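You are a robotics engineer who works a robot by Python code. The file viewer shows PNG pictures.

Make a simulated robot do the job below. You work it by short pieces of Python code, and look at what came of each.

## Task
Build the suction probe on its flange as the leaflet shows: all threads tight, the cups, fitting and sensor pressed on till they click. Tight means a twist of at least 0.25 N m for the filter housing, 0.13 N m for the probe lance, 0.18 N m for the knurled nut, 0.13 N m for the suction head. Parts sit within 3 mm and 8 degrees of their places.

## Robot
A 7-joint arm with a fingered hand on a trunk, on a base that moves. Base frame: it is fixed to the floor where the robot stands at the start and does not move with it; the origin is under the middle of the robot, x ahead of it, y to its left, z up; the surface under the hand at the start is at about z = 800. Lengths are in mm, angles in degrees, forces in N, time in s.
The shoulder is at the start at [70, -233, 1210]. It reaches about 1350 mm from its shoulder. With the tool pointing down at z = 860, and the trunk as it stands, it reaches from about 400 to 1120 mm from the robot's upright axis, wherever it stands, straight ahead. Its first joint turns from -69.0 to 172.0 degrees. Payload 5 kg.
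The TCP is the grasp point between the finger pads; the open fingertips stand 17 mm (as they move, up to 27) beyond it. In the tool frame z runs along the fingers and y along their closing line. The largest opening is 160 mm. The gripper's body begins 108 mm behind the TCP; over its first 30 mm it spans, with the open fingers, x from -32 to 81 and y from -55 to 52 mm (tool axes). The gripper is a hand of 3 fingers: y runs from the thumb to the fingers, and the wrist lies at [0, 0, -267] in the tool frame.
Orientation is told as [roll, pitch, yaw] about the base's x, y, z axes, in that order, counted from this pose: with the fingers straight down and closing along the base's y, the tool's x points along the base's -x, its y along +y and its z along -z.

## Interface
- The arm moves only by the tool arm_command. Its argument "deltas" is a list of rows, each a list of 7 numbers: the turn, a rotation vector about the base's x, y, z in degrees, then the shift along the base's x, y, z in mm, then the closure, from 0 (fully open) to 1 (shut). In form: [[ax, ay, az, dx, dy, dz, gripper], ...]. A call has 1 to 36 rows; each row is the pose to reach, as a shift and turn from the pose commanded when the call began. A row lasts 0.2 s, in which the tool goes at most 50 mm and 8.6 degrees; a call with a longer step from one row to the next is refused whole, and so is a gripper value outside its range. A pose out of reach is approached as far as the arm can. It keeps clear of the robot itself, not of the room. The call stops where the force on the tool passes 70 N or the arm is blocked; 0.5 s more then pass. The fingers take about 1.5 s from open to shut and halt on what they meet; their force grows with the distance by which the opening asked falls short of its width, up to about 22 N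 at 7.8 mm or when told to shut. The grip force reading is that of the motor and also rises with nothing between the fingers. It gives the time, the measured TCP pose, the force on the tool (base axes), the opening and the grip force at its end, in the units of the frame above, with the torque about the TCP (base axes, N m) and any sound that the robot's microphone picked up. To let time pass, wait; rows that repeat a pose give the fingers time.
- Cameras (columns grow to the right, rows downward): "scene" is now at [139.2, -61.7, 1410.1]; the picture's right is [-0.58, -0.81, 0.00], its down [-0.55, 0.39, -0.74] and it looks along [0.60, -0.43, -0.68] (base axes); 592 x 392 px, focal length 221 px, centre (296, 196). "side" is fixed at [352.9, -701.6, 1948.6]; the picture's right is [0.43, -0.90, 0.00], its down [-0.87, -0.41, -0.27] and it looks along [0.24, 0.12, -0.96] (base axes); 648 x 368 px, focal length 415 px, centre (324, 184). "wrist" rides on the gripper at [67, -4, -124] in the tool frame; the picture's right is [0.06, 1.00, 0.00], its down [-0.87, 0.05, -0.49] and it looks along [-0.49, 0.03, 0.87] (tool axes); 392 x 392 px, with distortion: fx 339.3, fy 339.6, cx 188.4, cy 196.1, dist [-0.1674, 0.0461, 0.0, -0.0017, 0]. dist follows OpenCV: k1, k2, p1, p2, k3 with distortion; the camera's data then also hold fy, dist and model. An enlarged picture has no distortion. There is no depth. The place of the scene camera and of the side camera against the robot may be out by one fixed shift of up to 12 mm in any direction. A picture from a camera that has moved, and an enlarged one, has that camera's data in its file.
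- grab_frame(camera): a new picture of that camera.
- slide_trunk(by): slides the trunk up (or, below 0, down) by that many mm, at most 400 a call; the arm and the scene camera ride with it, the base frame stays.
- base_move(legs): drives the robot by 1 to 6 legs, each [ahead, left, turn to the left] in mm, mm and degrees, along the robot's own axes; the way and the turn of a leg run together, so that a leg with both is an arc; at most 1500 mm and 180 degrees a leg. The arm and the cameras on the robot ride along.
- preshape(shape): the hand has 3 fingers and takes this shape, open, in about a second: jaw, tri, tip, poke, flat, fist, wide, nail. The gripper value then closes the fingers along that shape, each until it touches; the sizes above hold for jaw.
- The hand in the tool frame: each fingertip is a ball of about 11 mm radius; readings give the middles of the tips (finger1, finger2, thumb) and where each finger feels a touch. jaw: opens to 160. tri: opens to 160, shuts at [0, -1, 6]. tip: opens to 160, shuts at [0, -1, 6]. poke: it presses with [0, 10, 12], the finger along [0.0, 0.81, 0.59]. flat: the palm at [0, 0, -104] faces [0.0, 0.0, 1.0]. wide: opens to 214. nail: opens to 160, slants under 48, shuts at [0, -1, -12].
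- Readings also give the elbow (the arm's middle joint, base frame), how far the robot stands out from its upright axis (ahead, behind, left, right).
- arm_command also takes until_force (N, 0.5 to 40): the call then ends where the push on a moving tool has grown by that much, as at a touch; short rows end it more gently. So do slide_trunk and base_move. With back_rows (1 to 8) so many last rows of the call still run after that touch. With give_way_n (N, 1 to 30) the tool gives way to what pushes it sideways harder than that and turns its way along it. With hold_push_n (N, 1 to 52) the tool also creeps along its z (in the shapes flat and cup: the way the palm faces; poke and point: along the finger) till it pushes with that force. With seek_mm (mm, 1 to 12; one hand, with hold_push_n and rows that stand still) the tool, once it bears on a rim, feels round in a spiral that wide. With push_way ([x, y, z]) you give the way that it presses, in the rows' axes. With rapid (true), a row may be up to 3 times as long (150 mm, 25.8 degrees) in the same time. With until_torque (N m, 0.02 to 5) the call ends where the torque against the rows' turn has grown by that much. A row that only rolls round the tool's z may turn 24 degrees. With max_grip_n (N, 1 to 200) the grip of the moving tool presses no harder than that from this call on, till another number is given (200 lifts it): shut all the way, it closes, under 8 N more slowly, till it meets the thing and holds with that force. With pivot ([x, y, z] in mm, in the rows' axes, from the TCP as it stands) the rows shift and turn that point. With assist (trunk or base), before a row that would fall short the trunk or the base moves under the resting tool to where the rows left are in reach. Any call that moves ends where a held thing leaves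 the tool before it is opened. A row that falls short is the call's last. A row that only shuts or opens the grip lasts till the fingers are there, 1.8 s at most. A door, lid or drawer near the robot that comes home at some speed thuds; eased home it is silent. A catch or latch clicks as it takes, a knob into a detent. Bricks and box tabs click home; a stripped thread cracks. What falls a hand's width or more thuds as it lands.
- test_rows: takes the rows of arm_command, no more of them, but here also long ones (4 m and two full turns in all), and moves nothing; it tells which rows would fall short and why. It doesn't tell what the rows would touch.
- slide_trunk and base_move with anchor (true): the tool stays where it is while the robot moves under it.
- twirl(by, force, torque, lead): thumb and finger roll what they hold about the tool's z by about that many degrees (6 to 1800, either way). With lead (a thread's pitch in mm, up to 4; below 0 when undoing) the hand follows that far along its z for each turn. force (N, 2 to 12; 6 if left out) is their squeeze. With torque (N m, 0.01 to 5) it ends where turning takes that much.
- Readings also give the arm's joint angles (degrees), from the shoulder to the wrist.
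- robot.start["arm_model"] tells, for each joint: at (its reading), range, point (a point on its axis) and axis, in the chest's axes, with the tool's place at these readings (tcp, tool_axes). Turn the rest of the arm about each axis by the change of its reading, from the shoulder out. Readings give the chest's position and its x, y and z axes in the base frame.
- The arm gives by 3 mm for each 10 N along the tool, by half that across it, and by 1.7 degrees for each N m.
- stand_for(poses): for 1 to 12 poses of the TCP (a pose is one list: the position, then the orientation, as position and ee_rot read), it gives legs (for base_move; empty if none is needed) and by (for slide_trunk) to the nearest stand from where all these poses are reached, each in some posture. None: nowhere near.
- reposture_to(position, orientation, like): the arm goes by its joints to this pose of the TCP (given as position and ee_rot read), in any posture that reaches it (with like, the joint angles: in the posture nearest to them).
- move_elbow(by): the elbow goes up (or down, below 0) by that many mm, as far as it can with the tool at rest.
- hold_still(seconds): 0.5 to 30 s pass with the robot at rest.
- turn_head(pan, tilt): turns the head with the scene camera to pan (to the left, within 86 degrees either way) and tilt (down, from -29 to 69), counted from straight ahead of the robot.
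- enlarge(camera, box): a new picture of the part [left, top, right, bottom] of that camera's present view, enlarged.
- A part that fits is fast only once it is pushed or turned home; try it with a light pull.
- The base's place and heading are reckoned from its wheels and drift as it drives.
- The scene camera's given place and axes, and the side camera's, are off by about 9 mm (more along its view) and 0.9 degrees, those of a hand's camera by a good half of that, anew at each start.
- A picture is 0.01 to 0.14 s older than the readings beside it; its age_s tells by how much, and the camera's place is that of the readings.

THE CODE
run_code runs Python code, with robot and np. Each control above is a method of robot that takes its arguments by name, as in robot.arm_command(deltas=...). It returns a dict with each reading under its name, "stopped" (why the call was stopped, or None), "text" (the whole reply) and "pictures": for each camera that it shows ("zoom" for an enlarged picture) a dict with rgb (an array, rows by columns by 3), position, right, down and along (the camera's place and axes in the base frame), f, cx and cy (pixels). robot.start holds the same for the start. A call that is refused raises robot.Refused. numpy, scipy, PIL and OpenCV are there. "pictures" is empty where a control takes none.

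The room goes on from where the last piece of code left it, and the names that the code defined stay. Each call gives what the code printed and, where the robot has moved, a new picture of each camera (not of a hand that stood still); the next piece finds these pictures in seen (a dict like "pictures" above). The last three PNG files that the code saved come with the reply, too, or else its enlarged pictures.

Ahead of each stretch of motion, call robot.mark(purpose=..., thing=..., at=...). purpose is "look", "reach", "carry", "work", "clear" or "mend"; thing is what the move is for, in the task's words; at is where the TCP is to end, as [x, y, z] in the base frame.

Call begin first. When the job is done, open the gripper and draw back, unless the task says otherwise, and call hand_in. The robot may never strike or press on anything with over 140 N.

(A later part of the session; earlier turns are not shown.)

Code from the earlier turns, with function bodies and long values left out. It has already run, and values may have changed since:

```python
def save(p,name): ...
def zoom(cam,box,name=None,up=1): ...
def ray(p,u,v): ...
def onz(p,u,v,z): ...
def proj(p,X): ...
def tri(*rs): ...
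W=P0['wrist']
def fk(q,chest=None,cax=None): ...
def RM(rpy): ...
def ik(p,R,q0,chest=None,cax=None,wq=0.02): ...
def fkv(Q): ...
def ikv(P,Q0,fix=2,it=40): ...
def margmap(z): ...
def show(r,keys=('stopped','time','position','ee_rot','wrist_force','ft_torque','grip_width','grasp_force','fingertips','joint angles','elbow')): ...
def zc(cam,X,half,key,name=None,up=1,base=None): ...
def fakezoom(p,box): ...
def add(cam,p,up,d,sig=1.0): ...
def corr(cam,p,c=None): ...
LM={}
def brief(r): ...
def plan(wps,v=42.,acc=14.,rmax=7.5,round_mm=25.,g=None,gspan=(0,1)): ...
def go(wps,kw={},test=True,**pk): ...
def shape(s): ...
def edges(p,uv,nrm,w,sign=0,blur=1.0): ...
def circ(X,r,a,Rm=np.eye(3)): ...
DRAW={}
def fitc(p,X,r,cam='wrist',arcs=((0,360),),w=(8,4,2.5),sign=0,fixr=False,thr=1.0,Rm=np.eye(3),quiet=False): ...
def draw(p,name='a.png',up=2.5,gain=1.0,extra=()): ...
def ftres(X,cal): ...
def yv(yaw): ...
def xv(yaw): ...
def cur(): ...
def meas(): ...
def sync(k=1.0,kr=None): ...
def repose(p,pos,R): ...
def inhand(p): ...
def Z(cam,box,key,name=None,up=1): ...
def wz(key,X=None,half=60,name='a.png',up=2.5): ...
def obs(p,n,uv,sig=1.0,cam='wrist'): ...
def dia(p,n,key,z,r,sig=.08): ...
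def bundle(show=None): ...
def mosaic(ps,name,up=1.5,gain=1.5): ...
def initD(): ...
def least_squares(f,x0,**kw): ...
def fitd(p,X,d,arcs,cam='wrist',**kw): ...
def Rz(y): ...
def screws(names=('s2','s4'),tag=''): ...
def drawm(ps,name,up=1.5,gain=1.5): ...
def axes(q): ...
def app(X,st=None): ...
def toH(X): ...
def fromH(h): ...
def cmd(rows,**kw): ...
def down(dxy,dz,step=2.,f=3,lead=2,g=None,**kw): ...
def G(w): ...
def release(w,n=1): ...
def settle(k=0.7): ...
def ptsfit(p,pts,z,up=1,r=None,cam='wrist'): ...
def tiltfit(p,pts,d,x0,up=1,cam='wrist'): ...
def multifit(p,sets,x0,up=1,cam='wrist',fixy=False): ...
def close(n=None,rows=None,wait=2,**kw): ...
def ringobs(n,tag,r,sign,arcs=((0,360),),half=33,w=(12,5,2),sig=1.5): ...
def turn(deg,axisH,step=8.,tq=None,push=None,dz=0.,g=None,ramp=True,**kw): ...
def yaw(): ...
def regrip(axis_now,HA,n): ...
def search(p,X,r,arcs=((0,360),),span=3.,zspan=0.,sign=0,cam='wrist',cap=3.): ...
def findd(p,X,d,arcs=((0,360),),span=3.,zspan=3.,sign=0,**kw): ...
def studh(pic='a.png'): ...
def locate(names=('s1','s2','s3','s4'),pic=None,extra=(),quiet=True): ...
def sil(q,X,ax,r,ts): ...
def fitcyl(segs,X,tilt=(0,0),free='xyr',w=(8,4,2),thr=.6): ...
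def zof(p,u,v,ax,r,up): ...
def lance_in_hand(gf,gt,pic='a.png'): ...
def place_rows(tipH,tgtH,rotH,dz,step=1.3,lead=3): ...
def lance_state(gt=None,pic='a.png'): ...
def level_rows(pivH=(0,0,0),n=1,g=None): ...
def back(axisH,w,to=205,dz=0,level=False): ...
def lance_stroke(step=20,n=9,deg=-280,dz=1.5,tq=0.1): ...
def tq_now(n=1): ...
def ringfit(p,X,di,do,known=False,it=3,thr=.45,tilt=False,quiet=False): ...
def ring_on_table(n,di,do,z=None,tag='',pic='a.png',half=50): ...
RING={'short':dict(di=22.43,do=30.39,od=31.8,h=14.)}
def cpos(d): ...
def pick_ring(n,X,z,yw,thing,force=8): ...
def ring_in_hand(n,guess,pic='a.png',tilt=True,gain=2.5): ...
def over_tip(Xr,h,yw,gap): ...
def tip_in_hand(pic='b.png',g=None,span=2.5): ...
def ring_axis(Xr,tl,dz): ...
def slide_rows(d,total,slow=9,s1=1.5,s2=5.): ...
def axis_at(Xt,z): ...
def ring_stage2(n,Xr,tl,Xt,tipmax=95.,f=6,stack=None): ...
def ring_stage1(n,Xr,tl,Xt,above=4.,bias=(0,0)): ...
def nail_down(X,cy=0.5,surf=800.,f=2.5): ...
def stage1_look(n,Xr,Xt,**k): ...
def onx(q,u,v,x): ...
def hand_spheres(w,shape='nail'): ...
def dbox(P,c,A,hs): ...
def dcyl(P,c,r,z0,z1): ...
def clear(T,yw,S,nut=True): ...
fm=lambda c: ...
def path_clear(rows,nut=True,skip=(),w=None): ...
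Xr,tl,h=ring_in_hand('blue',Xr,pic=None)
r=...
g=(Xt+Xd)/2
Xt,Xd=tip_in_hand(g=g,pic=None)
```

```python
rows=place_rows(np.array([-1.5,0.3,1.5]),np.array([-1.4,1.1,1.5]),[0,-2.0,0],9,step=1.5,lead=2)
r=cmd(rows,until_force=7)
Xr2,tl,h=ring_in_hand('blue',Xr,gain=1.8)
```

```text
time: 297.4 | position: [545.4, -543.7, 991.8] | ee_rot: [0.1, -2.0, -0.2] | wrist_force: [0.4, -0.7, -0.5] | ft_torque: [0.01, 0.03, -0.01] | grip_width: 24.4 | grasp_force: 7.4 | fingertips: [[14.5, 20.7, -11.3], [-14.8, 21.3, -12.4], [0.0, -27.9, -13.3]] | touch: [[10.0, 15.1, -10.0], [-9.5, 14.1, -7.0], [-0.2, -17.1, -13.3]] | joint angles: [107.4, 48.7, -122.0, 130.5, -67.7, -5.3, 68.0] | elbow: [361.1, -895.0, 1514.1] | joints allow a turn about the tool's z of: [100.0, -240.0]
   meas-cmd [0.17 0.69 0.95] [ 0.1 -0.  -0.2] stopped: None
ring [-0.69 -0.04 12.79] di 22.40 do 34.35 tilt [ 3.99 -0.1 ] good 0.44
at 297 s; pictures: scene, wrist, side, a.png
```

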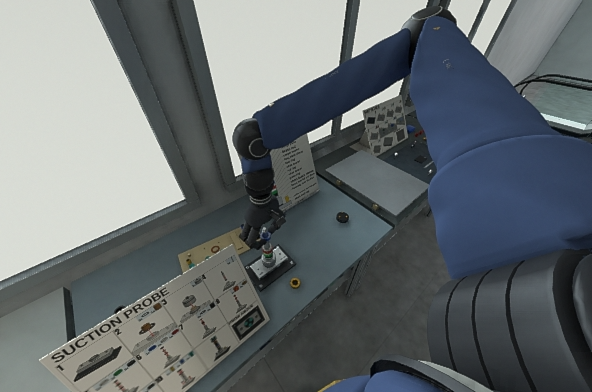

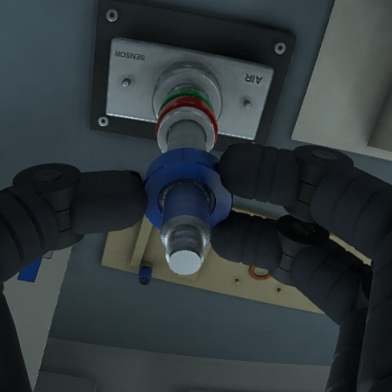

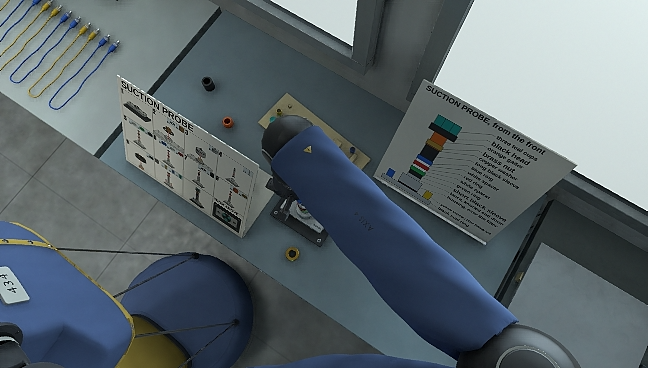

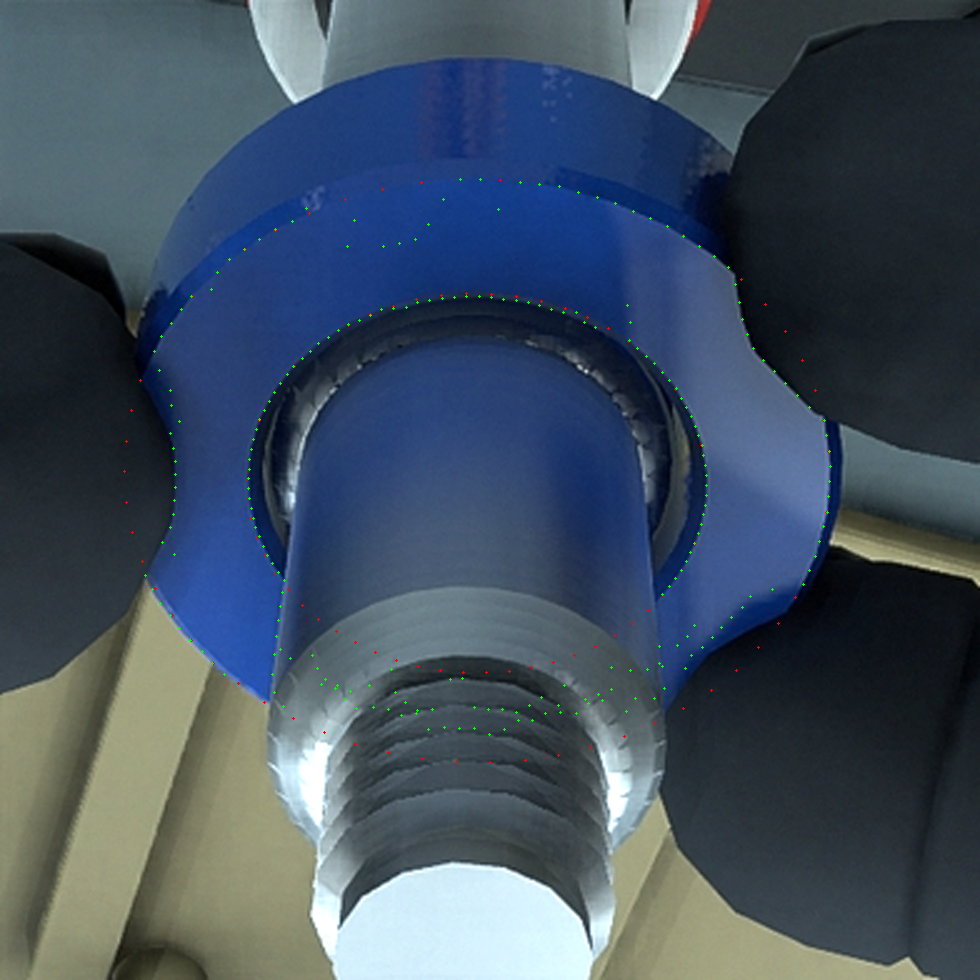

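```python
r=cmd(slide_rows([0,-0.3,0],cur()[0][2]-942,slow=3,s1=3,s2=5),until_force=7)
if not r['stopped']:
    settle()
    robot.mark(purpose='clear',thing='blue ring',at=cur()[0].tolist())
    r=cmd(release(46))
    p=zc('scene',LM['boss']+[0,0,80],24,'_s',None);draw(p,'b.png',1.4,1.4)
    p=wz('_w',LM['boss']+[0,0,95],60,None);draw(p,'a.png',1.6,1.6)
```

```text
time: 299.8 | position: [545.0, -544.0, 942.1] | ee_rot: [0.1, -2.0, -0.2] | wrist_force: [-1.7, 0.4, 1.3] | ft_torque: [-0.02, -0.01, 0.02] | grip_width: 24.5 | grasp_force: 4.8 | fingertips: [[14.1, 22.3, -11.2], [-14.8, 21.3, -12.4], [0.0, -27.9, -13.3]] | touch: [[10.3, 15.0, -10.4], [-9.8, 14.2, -9.5], [0.0, -16.7, -12.5]] | joint angles: [103.1, 47.9, -123.7, 128.2, -64.9, -9.6, 66.1] | elbow: [372.9, -895.0, 1485.6] | joints allow a turn about the tool's z of: [100.0, -240.0]
   meas-cmd [-0.23  0.69  0.1 ] [ 0.1 -0.  -0.2] stopped: None
settle [-0.17  0.41  0.42] -> [ 545.11 -544.4   942.29]
time: 300.9 | position: [545.0, -543.8, 941.9] | ee_rot: [0.1, -2.0, -0.2] | wrist_force: [0.2, -0.4, 0.0] | mean force: [-0.87, -0.06, 0.2] | ft_torque: [0.01, 0.02, 0.01] | grip_width: 47.4 | grasp_force: 0.1 | fingertips: [[15.1, 32.8, -11.8], [-15.2, 32.8, -11.7], [0.5, -36.4, -12.8]] | joint angles: [103.0, 48.0, -123.7, 128.2, -64.9, -9.7, 66.1] | elbow: [372.6, -890.4, 1484.8] | joints allow a turn about the tool's z of: [100.0, -240.0]
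   meas-cmd [-0.11  0.6  -0.39] [ 0.1 -0.  -0.2] stopped: None
at 301 s; pictures: scene, wrist, side, b.png, a.png
```

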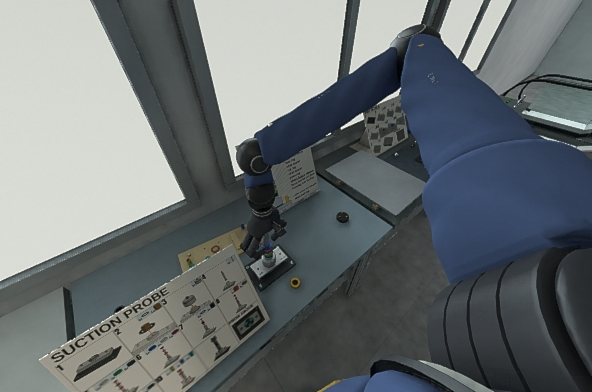

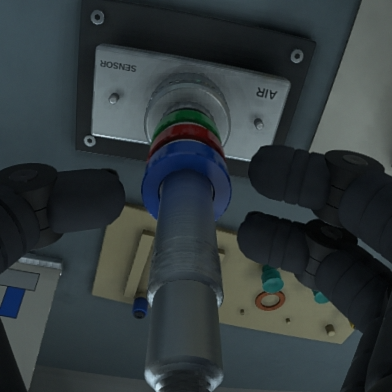

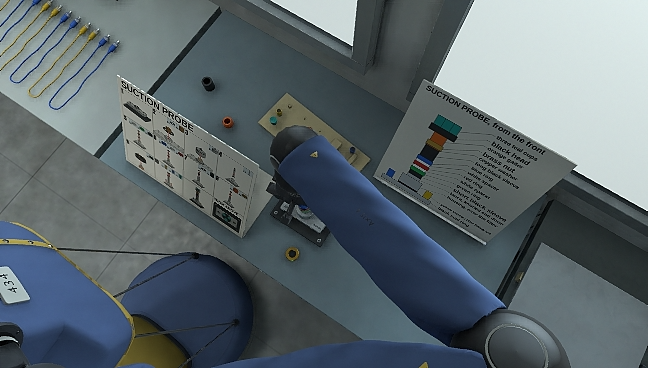

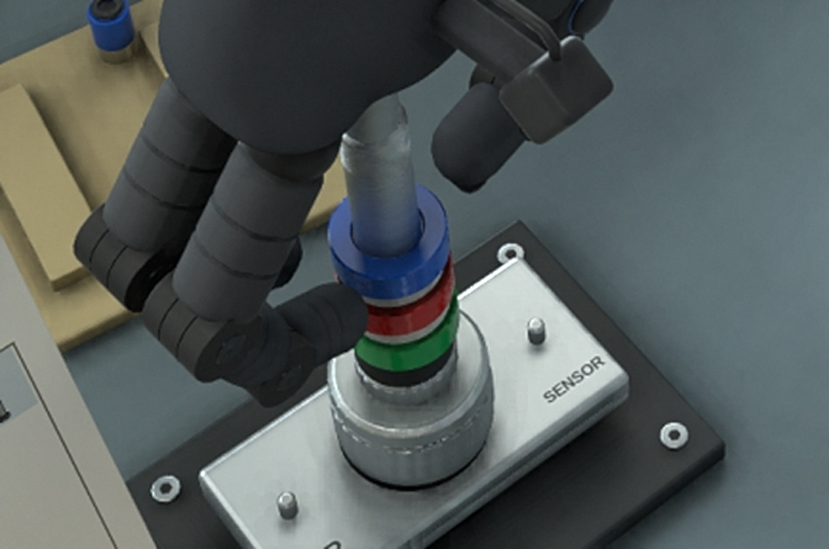

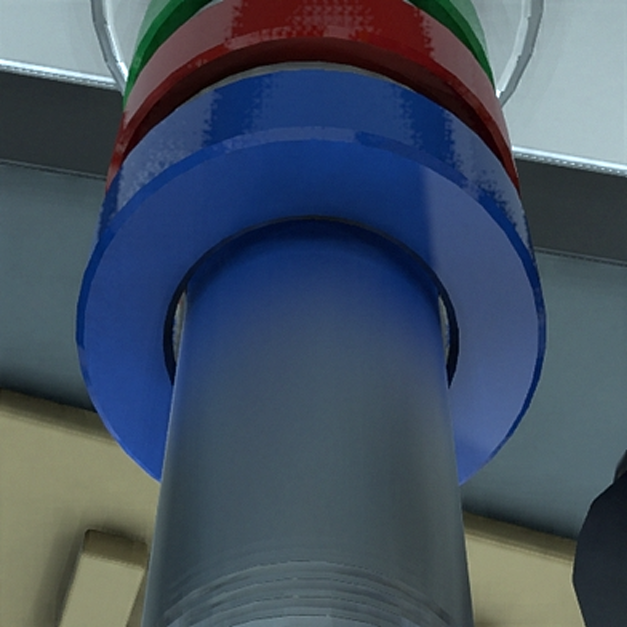

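```python
T=LM['long']-0.8*yv(0);T[2]=868
robot.mark(purpose='reach',thing='long black sleeve',at=T.tolist())
r=go([((625,-543,968),0),((705,-480,965),0),((765,-280,925),0),((766,-120,890),0),(T,0)],g=G(44),v=46,acc=12,round_mm=22)
settle()
p,X,di,do=ring_on_table('long',22.4,30.4,840,half=60)
draw(p,'a.png',2,2.2)
```

```text
time: 304.7 | position: [765.5, -96.7, 867.0] | ee_rot: [0.0, -0.2, -0.2] | wrist_force: [0.1, 0.3, -0.8] | ft_torque: [0.04, 0.02, 0.01] | grip_width: 42.8 | grasp_force: 0.1 | fingertips: [[15.4, 32.4, -11.0], [-15.2, 32.8, -11.7], [-0.3, -34.1, -12.5]] | joint angles: [90.1, -4.0, -114.3, 81.8, -66.0, 3.0, 76.6] | elbow: [617.1, -458.9, 1402.0] | joints allow a turn about the tool's z of: [100.0, -270.0]
   meas-cmd [ 0.35  0.41 -1.  ] [-0.  -0.2 -0.2] stopped: None
settle [ 0.58  0.06 -0.58] -> [765.56 -97.07 867.59]
ring [764.43 -95.97 840.  ] di 21.84 do 29.66 tilt [0. 0.] good 0.78
at 305 s; pictures: scene, wrist, side, a.png
```

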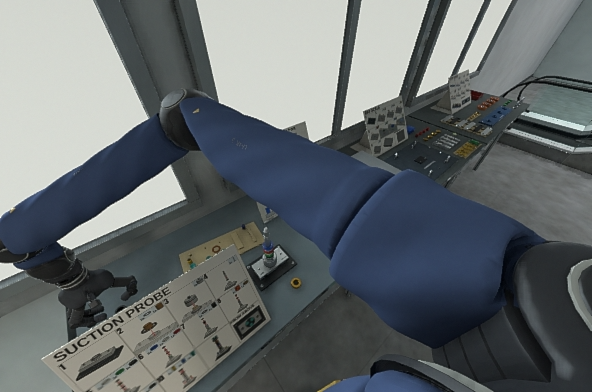

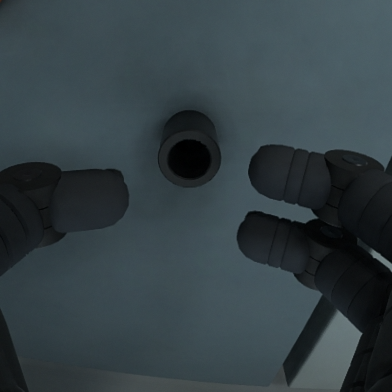

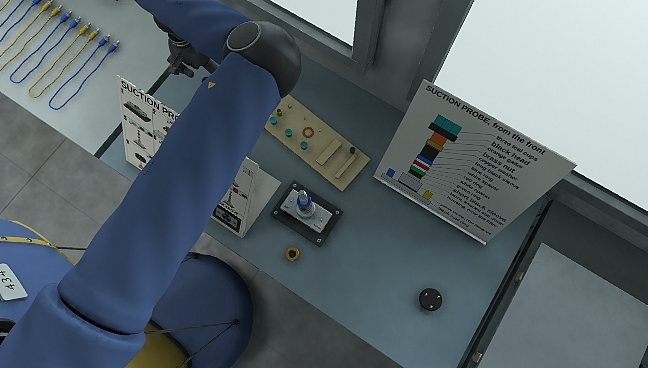

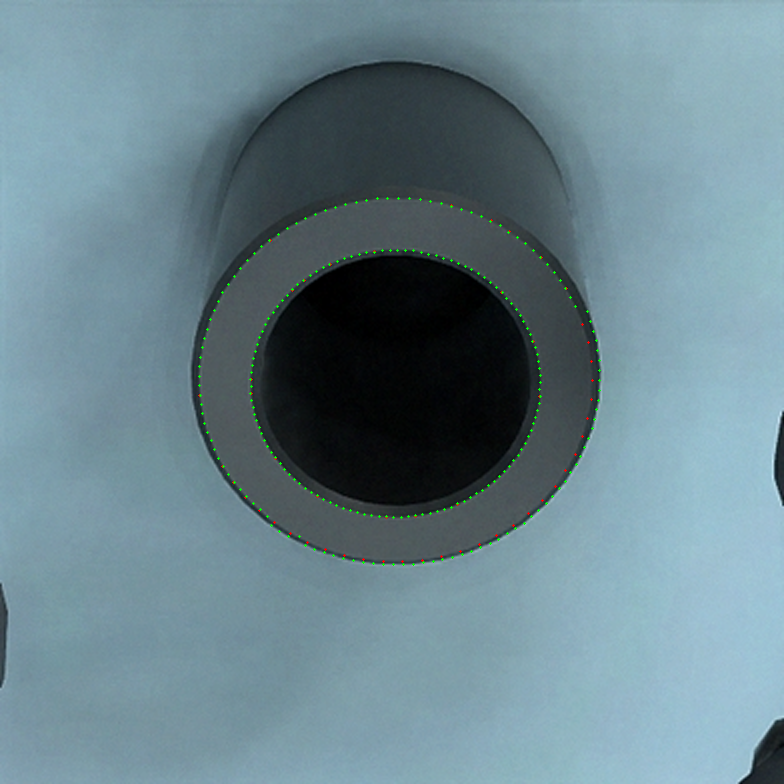

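```python
o=corr('wrist',p)['position'];Xs=o+(X-o)*22.42/di
Xs,_,_,good,tl=ringfit(p,Xs,22.42,30.4,known=True)
Xb=Xs.copy();Xb[2]=801;Xb=fitd(p,Xb,31.8,((120,240),),w=(6,3),thr=.3);DRAW.clear()
RING['long']=dict(di=22.42,do=30.4,od=31.8,h=36)
T=Xs-1.0*yv(0);T[2]=Xs[2]-9-12.3
r=close(8,plan([(T,0)],v=16,acc=7),wait=3)
Xr,tl,h=ring_in_hand('long',np.array([0,1,21.3]),gain=2.5)
```

```text
ring [766.12 -95.85 836.06] di 22.42 do 30.40 tilt [0. 0.] good 0.79
circle d=31.80 (32.03 at z=801.0) -> [765.64 -95.78 802.38]
time: 308.4 | position: [764.7, -96.2, 814.4] | ee_rot: [0.1, -0.2, -0.2] | wrist_force: [0.4, 1.5, 1.2] | mean force: [0.39, 0.09, 0.65] | ft_torque: [0.08, 0.0, 0.0] | grip_width: 20.5 | grasp_force: 7.1 | fingertips: [[14.4, 19.4, -12.1], [-14.8, 20.4, -12.0], [-0.5, -24.2, -12.9]] | touch: [[8.3, 12.5, -5.4], [-9.6, 12.6, -7.1], [1.2, -15.1, -13.2]] | joint angles: [87.0, -5.0, -116.7, 78.7, -63.4, 1.6, 75.1] | elbow: [614.6, -448.0, 1368.0] | joints allow a turn about the tool's z of: [100.0, -260.0]
   meas-cmd [-1.42  0.65 -0.36] [ 0.1 -0.2 -0.2] stopped: None
ring [ 0.41  0.52 20.08] di 22.42 do 30.40 tilt [0.24 0.2 ] good 0.83
at 308 s; pictures: scene, wrist, side, a.png
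```

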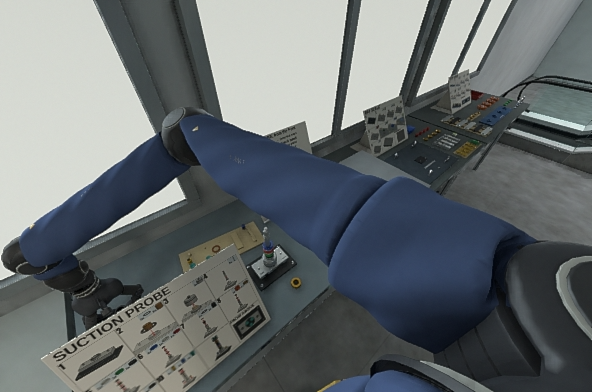

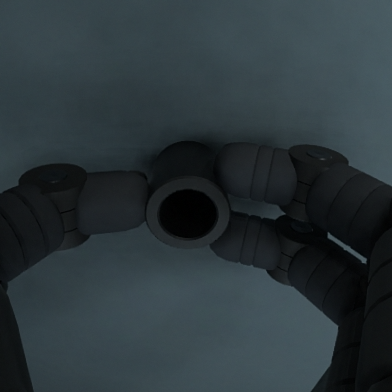

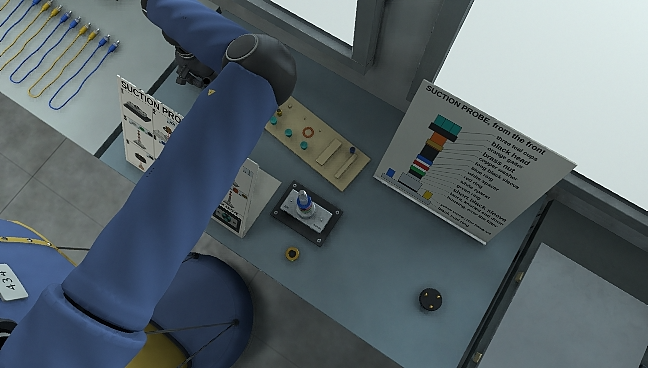

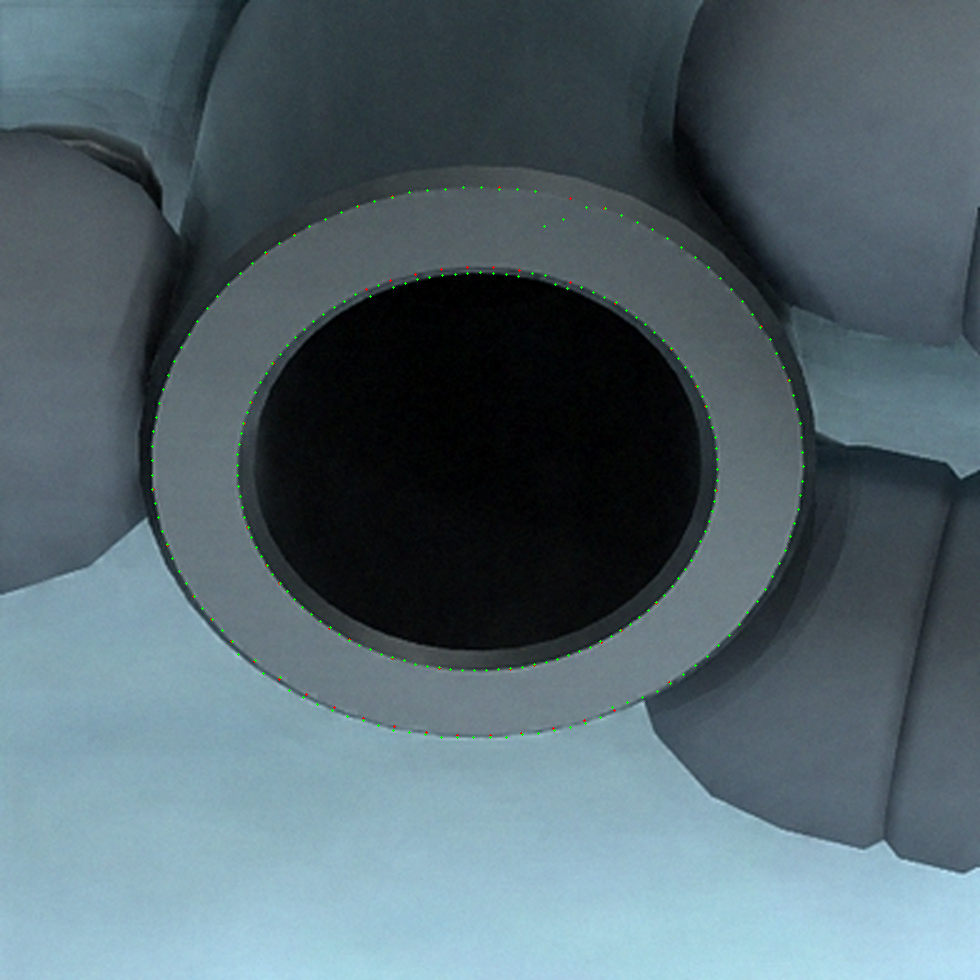

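```python
RING['long']['h']=35
T=over_tip(Xr,35,0,7)
robot.mark(purpose='carry',thing='long black sleeve',at=T.tolist())
p0=cur()[0]
r=go([(p0+[0,0,45],0),((765,-170,920),0),((745,-400,1040),0),((660,-535,1082),0),((575,T[1],1080),0),(T,0)],v=46,acc=10,round_mm=18)
settle();locate()
Xr,tl,h=ring_in_hand('long',Xr,pic=None)
Xb=fitd(h,ring_axis(Xr,tl,-34.3),31.8,((125,235),),w=(8,3),thr=.3) if False else None
draw(h,'a.png',1.6,2.2)
Xs=toH(app(LM['tip']));print('tip by screws',Xs)
p=wz('_w',fromH([0,0,-40]),70,None);draw(p,'b.png',2,1.8)
```

```text
time: 312.8 | position: [542.8, -545.5, 1056.8] | ee_rot: [0.1, -0.2, -0.2] | wrist_force: [0.3, 0.9, -0.2] | ft_torque: [-0.01, 0.02, -0.01] | grip_width: 20.3 | grasp_force: 7.7 | fingertips: [[15.2, 18.7, -12.7], [-14.8, 20.4, -12.0], [-0.5, -24.2, -12.9]] | touch: [[9.5, 13.0, -8.2], [-9.9, 13.2, -7.6], [1.0, -15.4, -12.8]] | joint angles: [111.7, 49.8, -117.4, 131.5, -73.2, 3.1, 69.0] | elbow: [343.1, -897.0, 1545.1] | joints allow a turn about the tool's z of: [100.0, -240.0]
   meas-cmd [-0.76 -0.5  -2.49] [ 0.1 -0.2 -0.2] stopped: None
settle [-0.92 -0.89 -2.17] -> [ 542.91 -545.62 1057.78]
station [-0.33  0.72  0.3  -0.05 -0.07  0.09] ['s1', 's2', 's3', 's4'] res 1.1819027431783222
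ring [ 0.55  0.94 20.03] di 22.42 do 30.40 tilt [0.49 1.82] good 0.80
tip by screws [  0.12   1.58 -20.55]
at 313 s; pictures: scene, wrist, side, a.png, b.png
```

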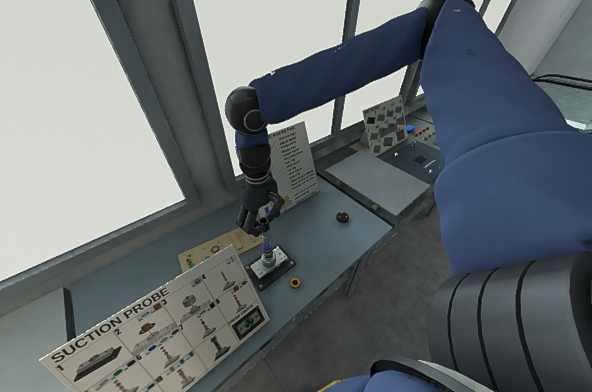

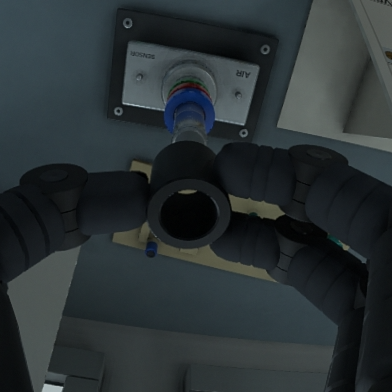

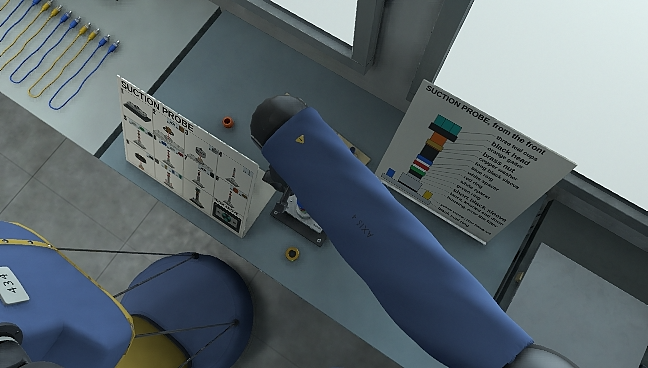

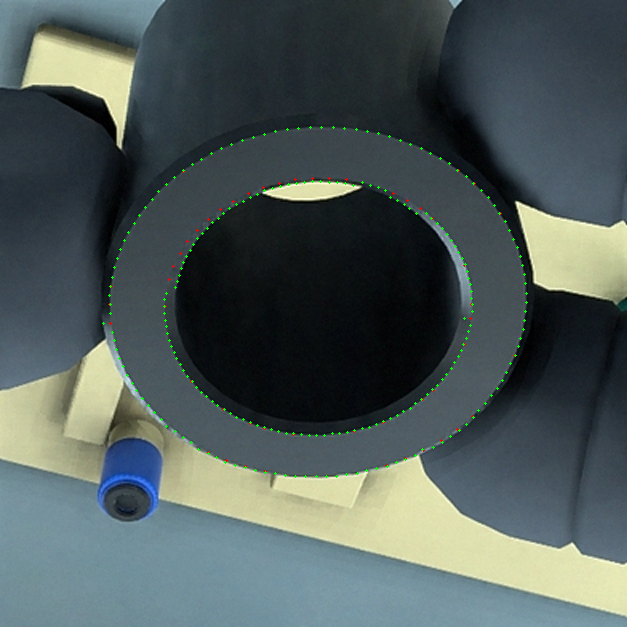

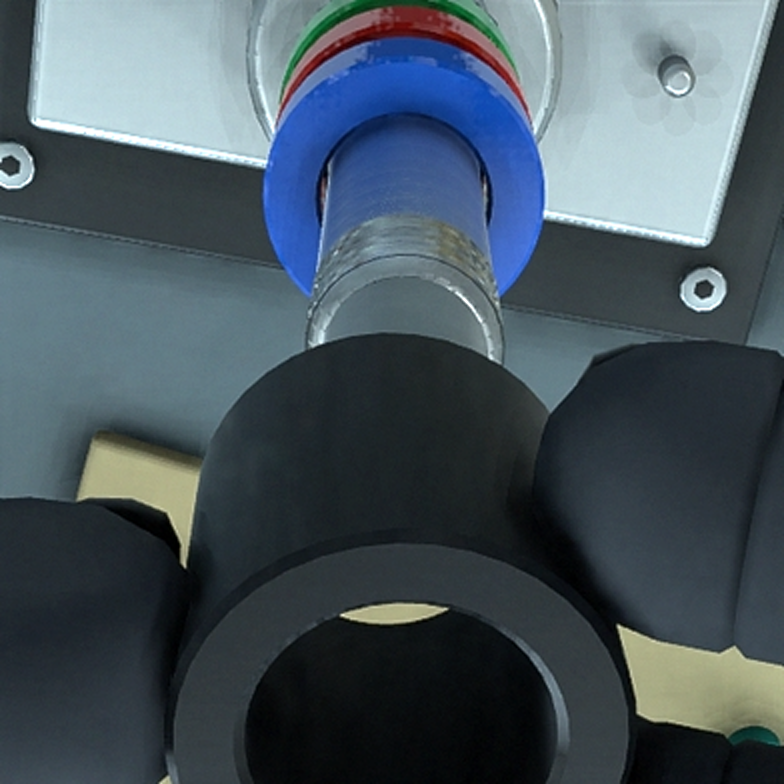

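```python
h=inhand(p);X0=ring_axis(Xr,tl,-34.3);print(X0)
X1=search(h,X0,15.9,arcs=((120,230),),span=3,cap=3.);X1,r_,uv=fitc(h,X1,15.9,arcs=((115,225),),w=(4,2),fixr=True,thr=.5)
X2,r_,uv=fitc(h,X1,15.9,arcs=((115,225),),w=(3,2),thr=.5)
draw(h,'a.png',2,1.8)
```

```text
[  0.25  -0.15 -14.27]
circle [ -0.01  -0.08 -14.27] d=31.80 n 37 med res 0.13
circle [ -0.19  -0.06 -14.27] d=31.47 n 37 med res 0.08
at 313 s; pictures: a.png
```

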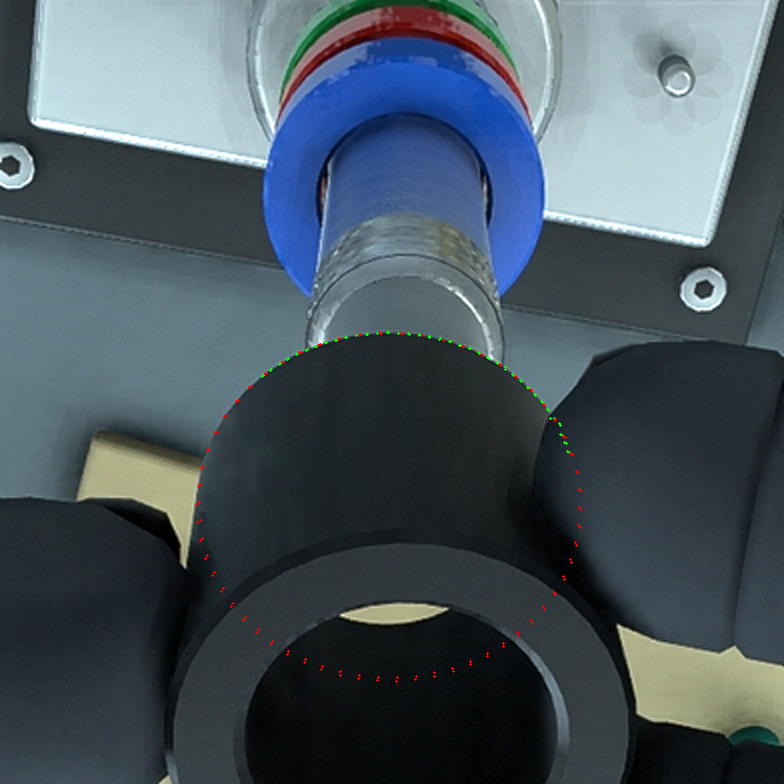

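```python
botH=np.array([0.1,-0.1,-15.]);rows=place_rows(botH,botH+[0.6,0.9,0],[1.6,0,0],37.5,step=3.2,lead=2)
r=cmd(rows,until_force=4)
settle();locate();g=toH(app(LM['tip']));print(g)
Xr,tl,h=ring_in_hand('long',Xr,gain=2.2)
Xt,Xd=tip_in_hand(g=g)
```

```text
time: 316.1 | position: [543.3, -544.4, 1020.7] | ee_rot: [1.4, -0.1, -0.3] | wrist_force: [0.2, -0.1, 0.2] | ft_torque: [0.01, -0.01, 0.0] | grip_width: 20.1 | grasp_force: 7.9 | fingertips: [[15.2, 18.7, -12.7], [-14.8, 20.4, -12.0], [-0.5, -24.2, -12.9]] | touch: [[8.6, 12.2, -6.4], [-10.2, 13.0, -6.9], [1.1, -14.9, -12.8]] | joint angles: [108.5, 50.4, -118.8, 130.3, -70.4, 0.2, 67.1] | elbow: [344.6, -902.9, 1522.4] | joints allow a turn about the tool's z of: [100.0, -240.0]
   meas-cmd [-0.21  0.74  0.43] [-0.2 -0.1 -0.3] stopped: None
settle [-0.18  0.24  0.83] -> [ 543.39 -544.98 1020.86]
station [-0.42  0.14 -0.28 -0.02 -0.08  0.09] ['s2', 's3', 's4'] res 1.246956633279903
[ 0.52  1.55 16.16]
ring [ 0.47  0.45 19.93] di 22.42 do 30.40 tilt [0.08 1.23] good 0.76
tip: screws [ 0.52  1.55 16.16] circle at that z [ 1.27  1.17 16.16] by its size [ 1.02  1.15 16.56]
at 316 s; pictures: scene, wrist, side, a.png, b.png
```

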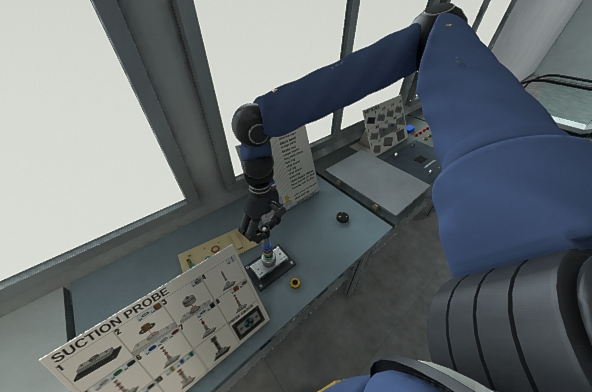

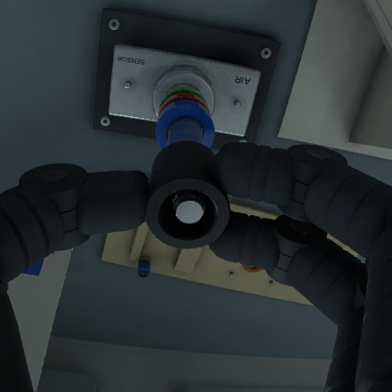

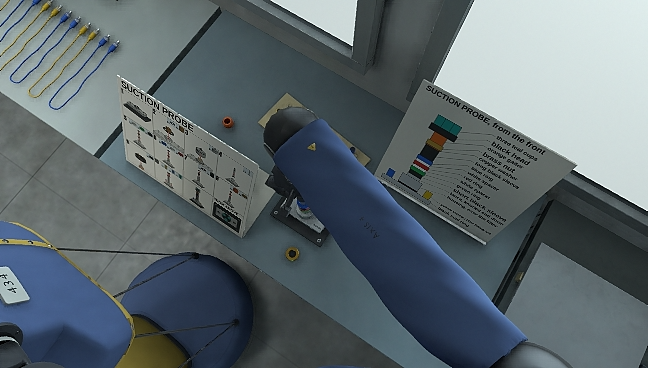

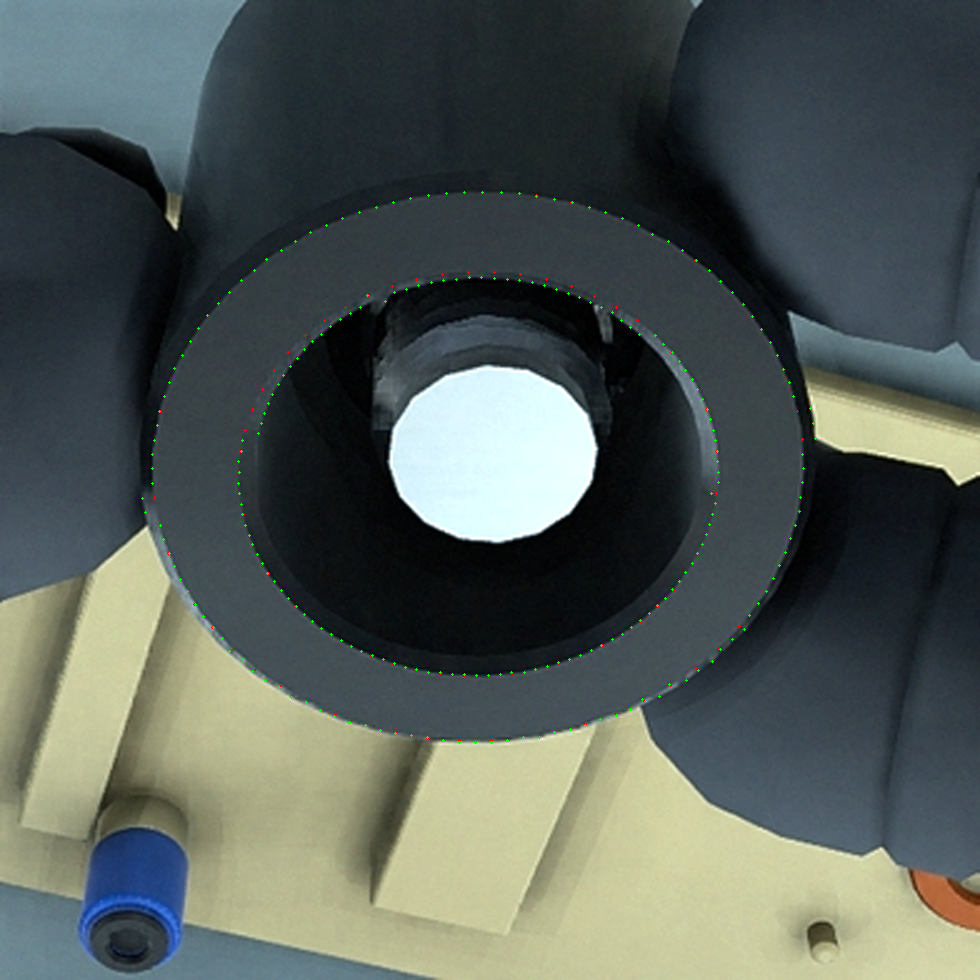

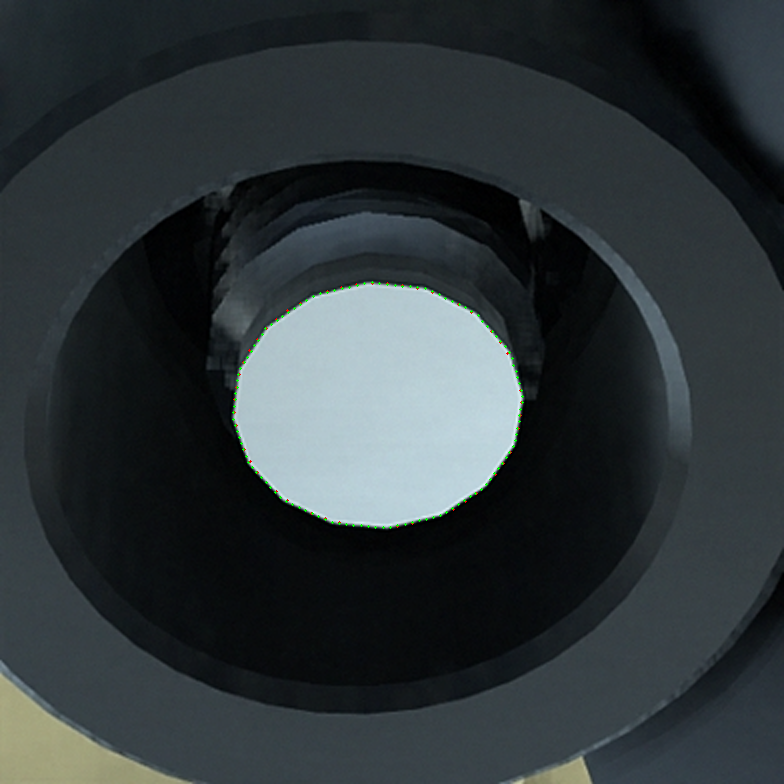

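```python
rows=slide_rows([0.2,0.55,0],56,slow=7,s1=1.8,s2=5)
rows+=[[0,0,0,0.2,0.55,-z,1.0] for z in (58.5,60.5,62,63.5,65)]
r=cmd(rows,until_force=5)
settle();locate();g=toH(app(LM['tip']));print(g)
p=wz('_w',fromH([0,0,10]),70,None);draw(p,'a.png',1.6,2)
```

```text
time: 320.1 | position: [544.0, -543.6, 962.9] | ee_rot: [1.4, -0.1, -0.3] | wrist_force: [-0.3, 0.1, 0.1] | ft_torque: [0.0, 0.01, 0.0] | grip_width: 19.7 | grasp_force: 8.2 | fingertips: [[15.2, 18.7, -12.7], [-14.9, 18.8, -11.6], [-0.9, -23.3, -13.1]] | touch: [[9.3, 11.9, -2.8], [-8.6, 12.1, -2.6], [1.8, -15.7, -8.2]] | joint angles: [103.2, 49.4, -120.5, 128.1, -67.3, -5.3, 65.4] | elbow: [360.5, -895.9, 1487.8] | joints allow a turn about the tool's z of: [100.0, -240.0] | stopped in row 17: the force on the tool changed by as much as was asked; the commanded pose now lies on the row's line, as far along as the tool got
   meas-cmd [0.41 0.83 7.04] [-0.2 -0.1 -0.3] stopped: stopped in row 17: the force on the tool changed by as much as was asked; the commanded pose now lies on the row's line, as far along as the tool got
settle [ 0.35  0.53 -0.  ] -> [ 543.83 -544.06  962.9 ]
station [ 0.16  0.56 -0.67 -0.04 -0.07  0.12] ['s2', 's3', 's4'] res 1.428349947906857
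[-0.06  1.65 73.55]
at 320 s; pictures: scene, wrist, side, a.png
```

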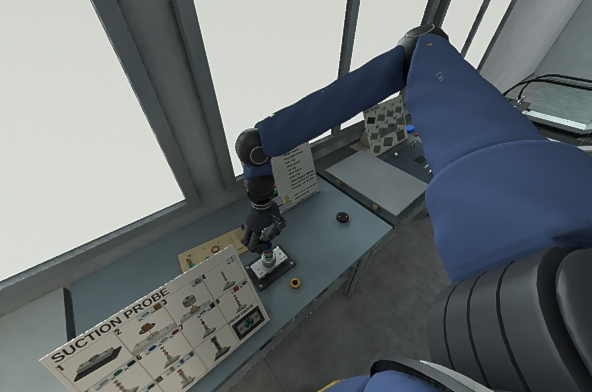

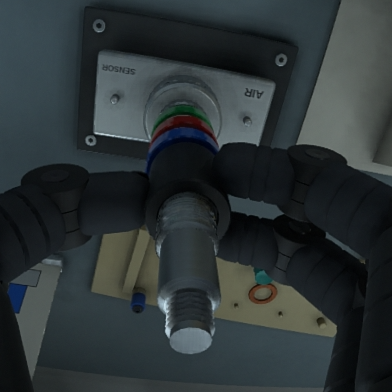

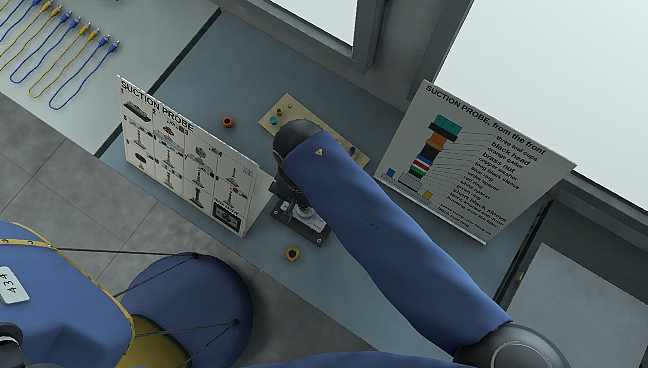

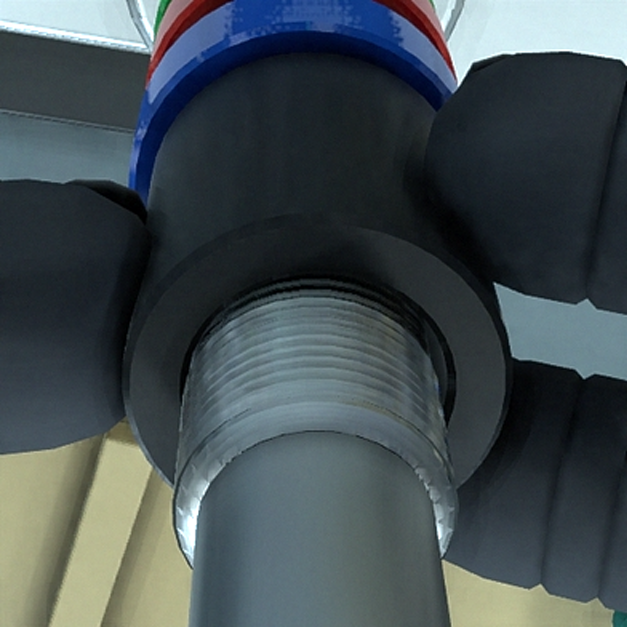

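```python
robot.mark(purpose='clear',thing='long black sleeve',at=cur()[0].tolist())
r=cmd(release(46))
p=zc('scene',LM['boss']+[0,0,90],26,'_s',None);draw(p,'b.png',1.4,1.4)
locate();pw=wz('_w',fromH([0,0,15]),60,None);X0=app(np.r_[LM['tip'][:2],983.5]);X1=search(pw,X0,15.2,arcs=((60,300),),span=2,zspan=3);X1=fitd(pw,X1,30.4,((70,290),),w=(3,2),thr=.3);print(X1-X0);DRAW.clear()
yw=-13;T=LM['washer']-1.0*yv(yw);T[2]=846
robot.mark(purpose='reach',thing='copper washer',at=T.tolist())
p0=cur()[0]
r=go([(p0+[70,0,6],0),((690,-495,930),-6),((750,-447,875),yw),(T,yw)],g=G(38),gspan=(.4,.9),v=42,acc=11,round_mm=16)
settle()
p,X,di,do=ring_on_table('washer',22.4,32,811,half=100)
draw(p,'a.png',2.4,1.4)
```

```text
time: 321.2 | position: [543.8, -543.5, 962.8] | ee_rot: [1.4, -0.1, -0.3] | wrist_force: [-0.6, 0.0, 0.7] | mean force: [0.01, -0.07, 0.14] | ft_torque: [0.02, -0.02, -0.01] | grip_width: 47.1 | grasp_force: 0.0 | fingertips: [[15.4, 32.9, -12.2], [-15.3, 32.7, -12.5], [-0.4, -35.4, -13.2]] | joint angles: [103.1, 49.4, -120.5, 128.1, -67.3, -5.3, 65.4] | elbow: [360.5, -895.9, 1487.8] | joints allow a turn about the tool's z of: [100.0, -240.0]
   meas-cmd [-0.03  0.56 -0.1 ] [-0.2 -0.1 -0.3] stopped: None
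station [ 0.22  0.33 -0.74 -0.03 -0.07  0.11] ['s2', 's3', 's4'] res 1.4443335716537906
circle d=30.40 (30.51 at z=984.7) -> [ 544.12 -544.3   985.03]
[0.13 0.21 2.37]
time: 323.6 | position: [761.6, -437.3, 845.2] | ee_rot: [-0.2, -0.1, -12.8] | wrist_force: [0.3, 1.3, 0.3] | ft_torque: [0.0, 0.04, 0.0] | grip_width: 38.3 | grasp_force: 0.0 | fingertips: [[14.6, 29.8, -12.1], [-14.3, 29.9, -11.6], [0.3, -30.5, -13.7]] | joint angles: [90.8, 25.8, -117.5, 94.1, -63.1, -1.7, 70.7] | elbow: [528.9, -735.3, 1405.5] | joints allow a turn about the tool's z of: [110.0, -250.0]
   meas-cmd [ 0.26  2.08 -0.8 ] [-0.22 -0.05  0.2 ] stopped: None
settle [ 0.98  2.11 -1.  ] -> [ 762.03 -437.9   845.3 ]
ring [ 762.26 -439.07  811.  ] di 22.12 do 32.73 tilt [0. 0.] good 0.54
at 324 s; pictures: scene, wrist, side, b.png, a.png
```

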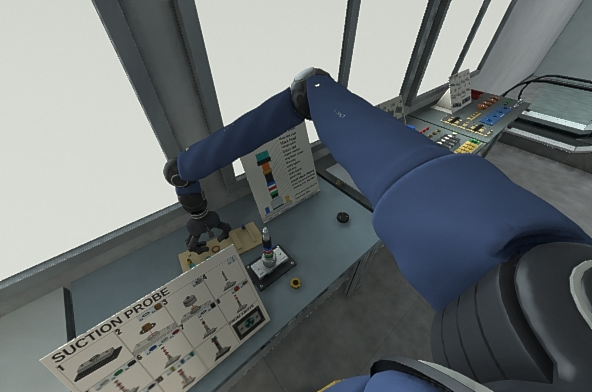

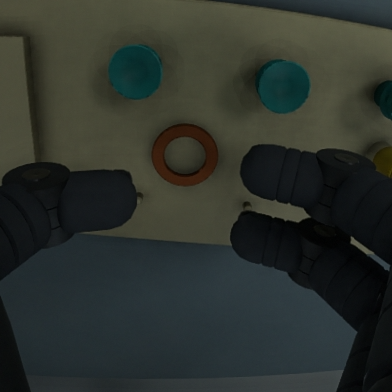

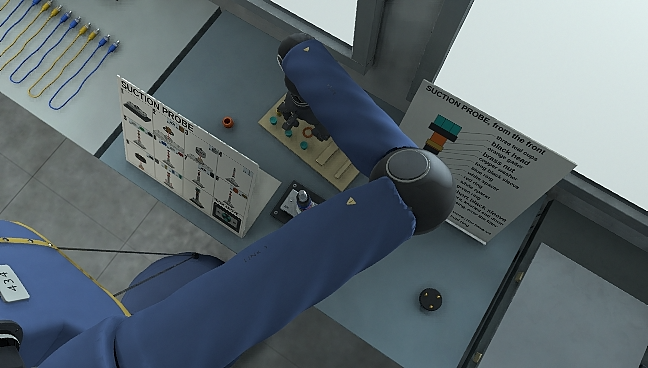

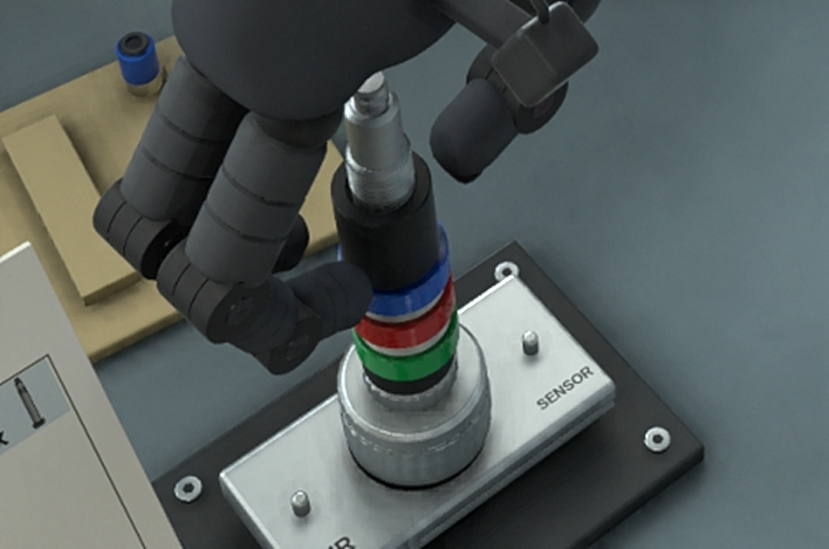

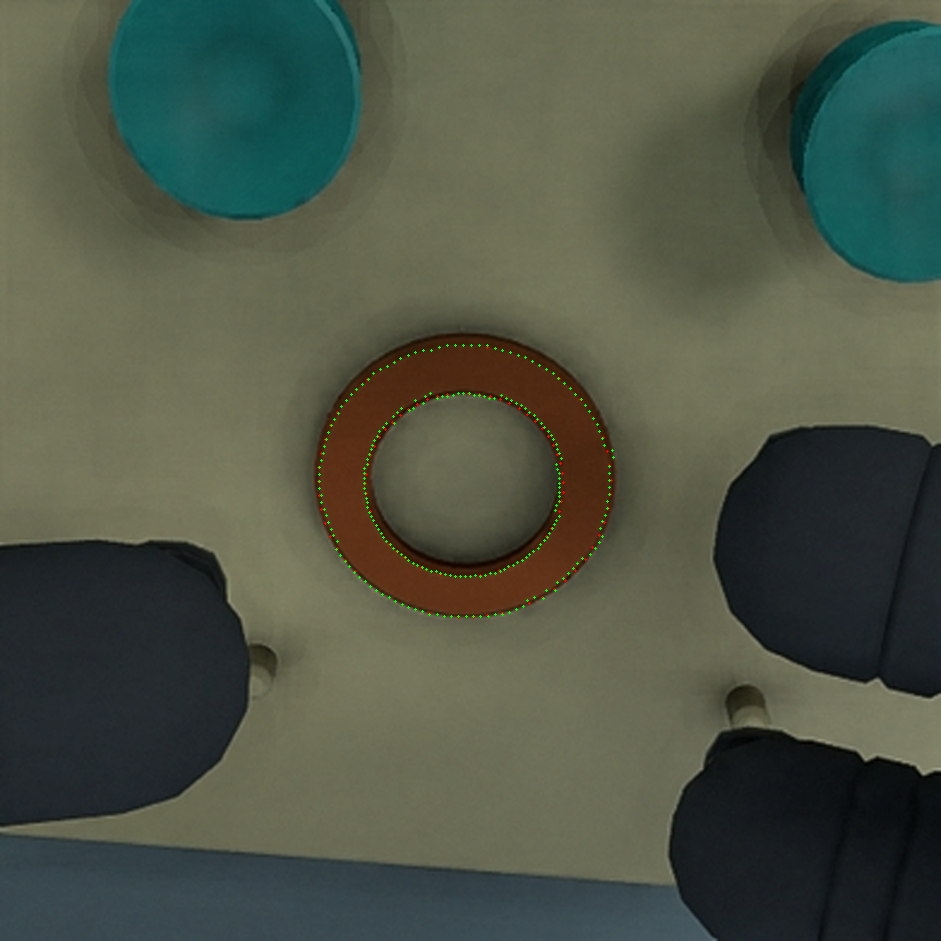

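```python
q=corr('wrist',p)
pin1=onz(q,745/2.4,703/2.4,808.5);pin2=onz(q,258/2.4,662/2.4,808.5);print(pin1,pin2,LM['pin1'],LM['pin2'])
cu={}
for n in ('cup2','cup3'):
    pc=wz('_c',LM[n],45,None);cu[n]=findd(pc,LM[n],21.4,span=4,zspan=2);DRAW.clear()
S=hand_spheres(38)
for yw_ in (-16,-13,-10,-7):
    T=X-1.0*yv(yw_);T[2]=807.3;P=T+S[:,:3]@Rz(yw_).T
    print(yw_,{k:round(float((dcyl(P,c,r_,800,z1)-S[:,3]).min()),1) for k,c,r_,z1 in (('pin1',pin1,2.3,813),('pin2',pin2,2.3,813),('cup2',cu['cup2'],11,833),('cup3',cu['cup3'],11,833),('yellow',LM['yellow'],8.5,836))})
bar=[onz(corr('wrist',repose(W,*cur())),u,v,817) for u,v in ((24,36),(35,160))];print([toH(b) for b in bar],toH(X))
```

```text
[ 796.9  -410.03  808.5 ] [ 781.64 -467.7   808.5 ] [ 796.62 -409.23  812.89] [ 781.73 -467.48  812.68]
circle d=21.40 (21.51 at z=832.7) -> [ 729.33 -392.73  833.35]
circle d=21.40 (21.41 at z=832.7) -> [ 714.38 -450.55  832.77]
-16 {'pin1': 1.4, 'pin2': 15.7, 'cup2': 6.8, 'cup3': 21.5, 'yellow': 22.7}
-13 {'pin1': 2.4, 'pin2': 14.2, 'cup2': 4.8, 'cup3': 23.1, 'yellow': 23.6}
-10 {'pin1': 3.5, 'pin2': 12.7, 'cup2': 2.6, 'cup3': 24.7, 'yellow': 24.7}
-7 {'pin1': 4.7, 'pin2': 11.2, 'cup2': 0.3, 'cup3': 26.3, 'yellow': 25.7}
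[array([-55.42, -74.18, -28.3 ]), array([  3.51, -76.38, -28.3 ])] [  0.49  -1.09 -34.3 ]
at 324 s; pictures: 741_zoom.png, 742_zoom.png
```

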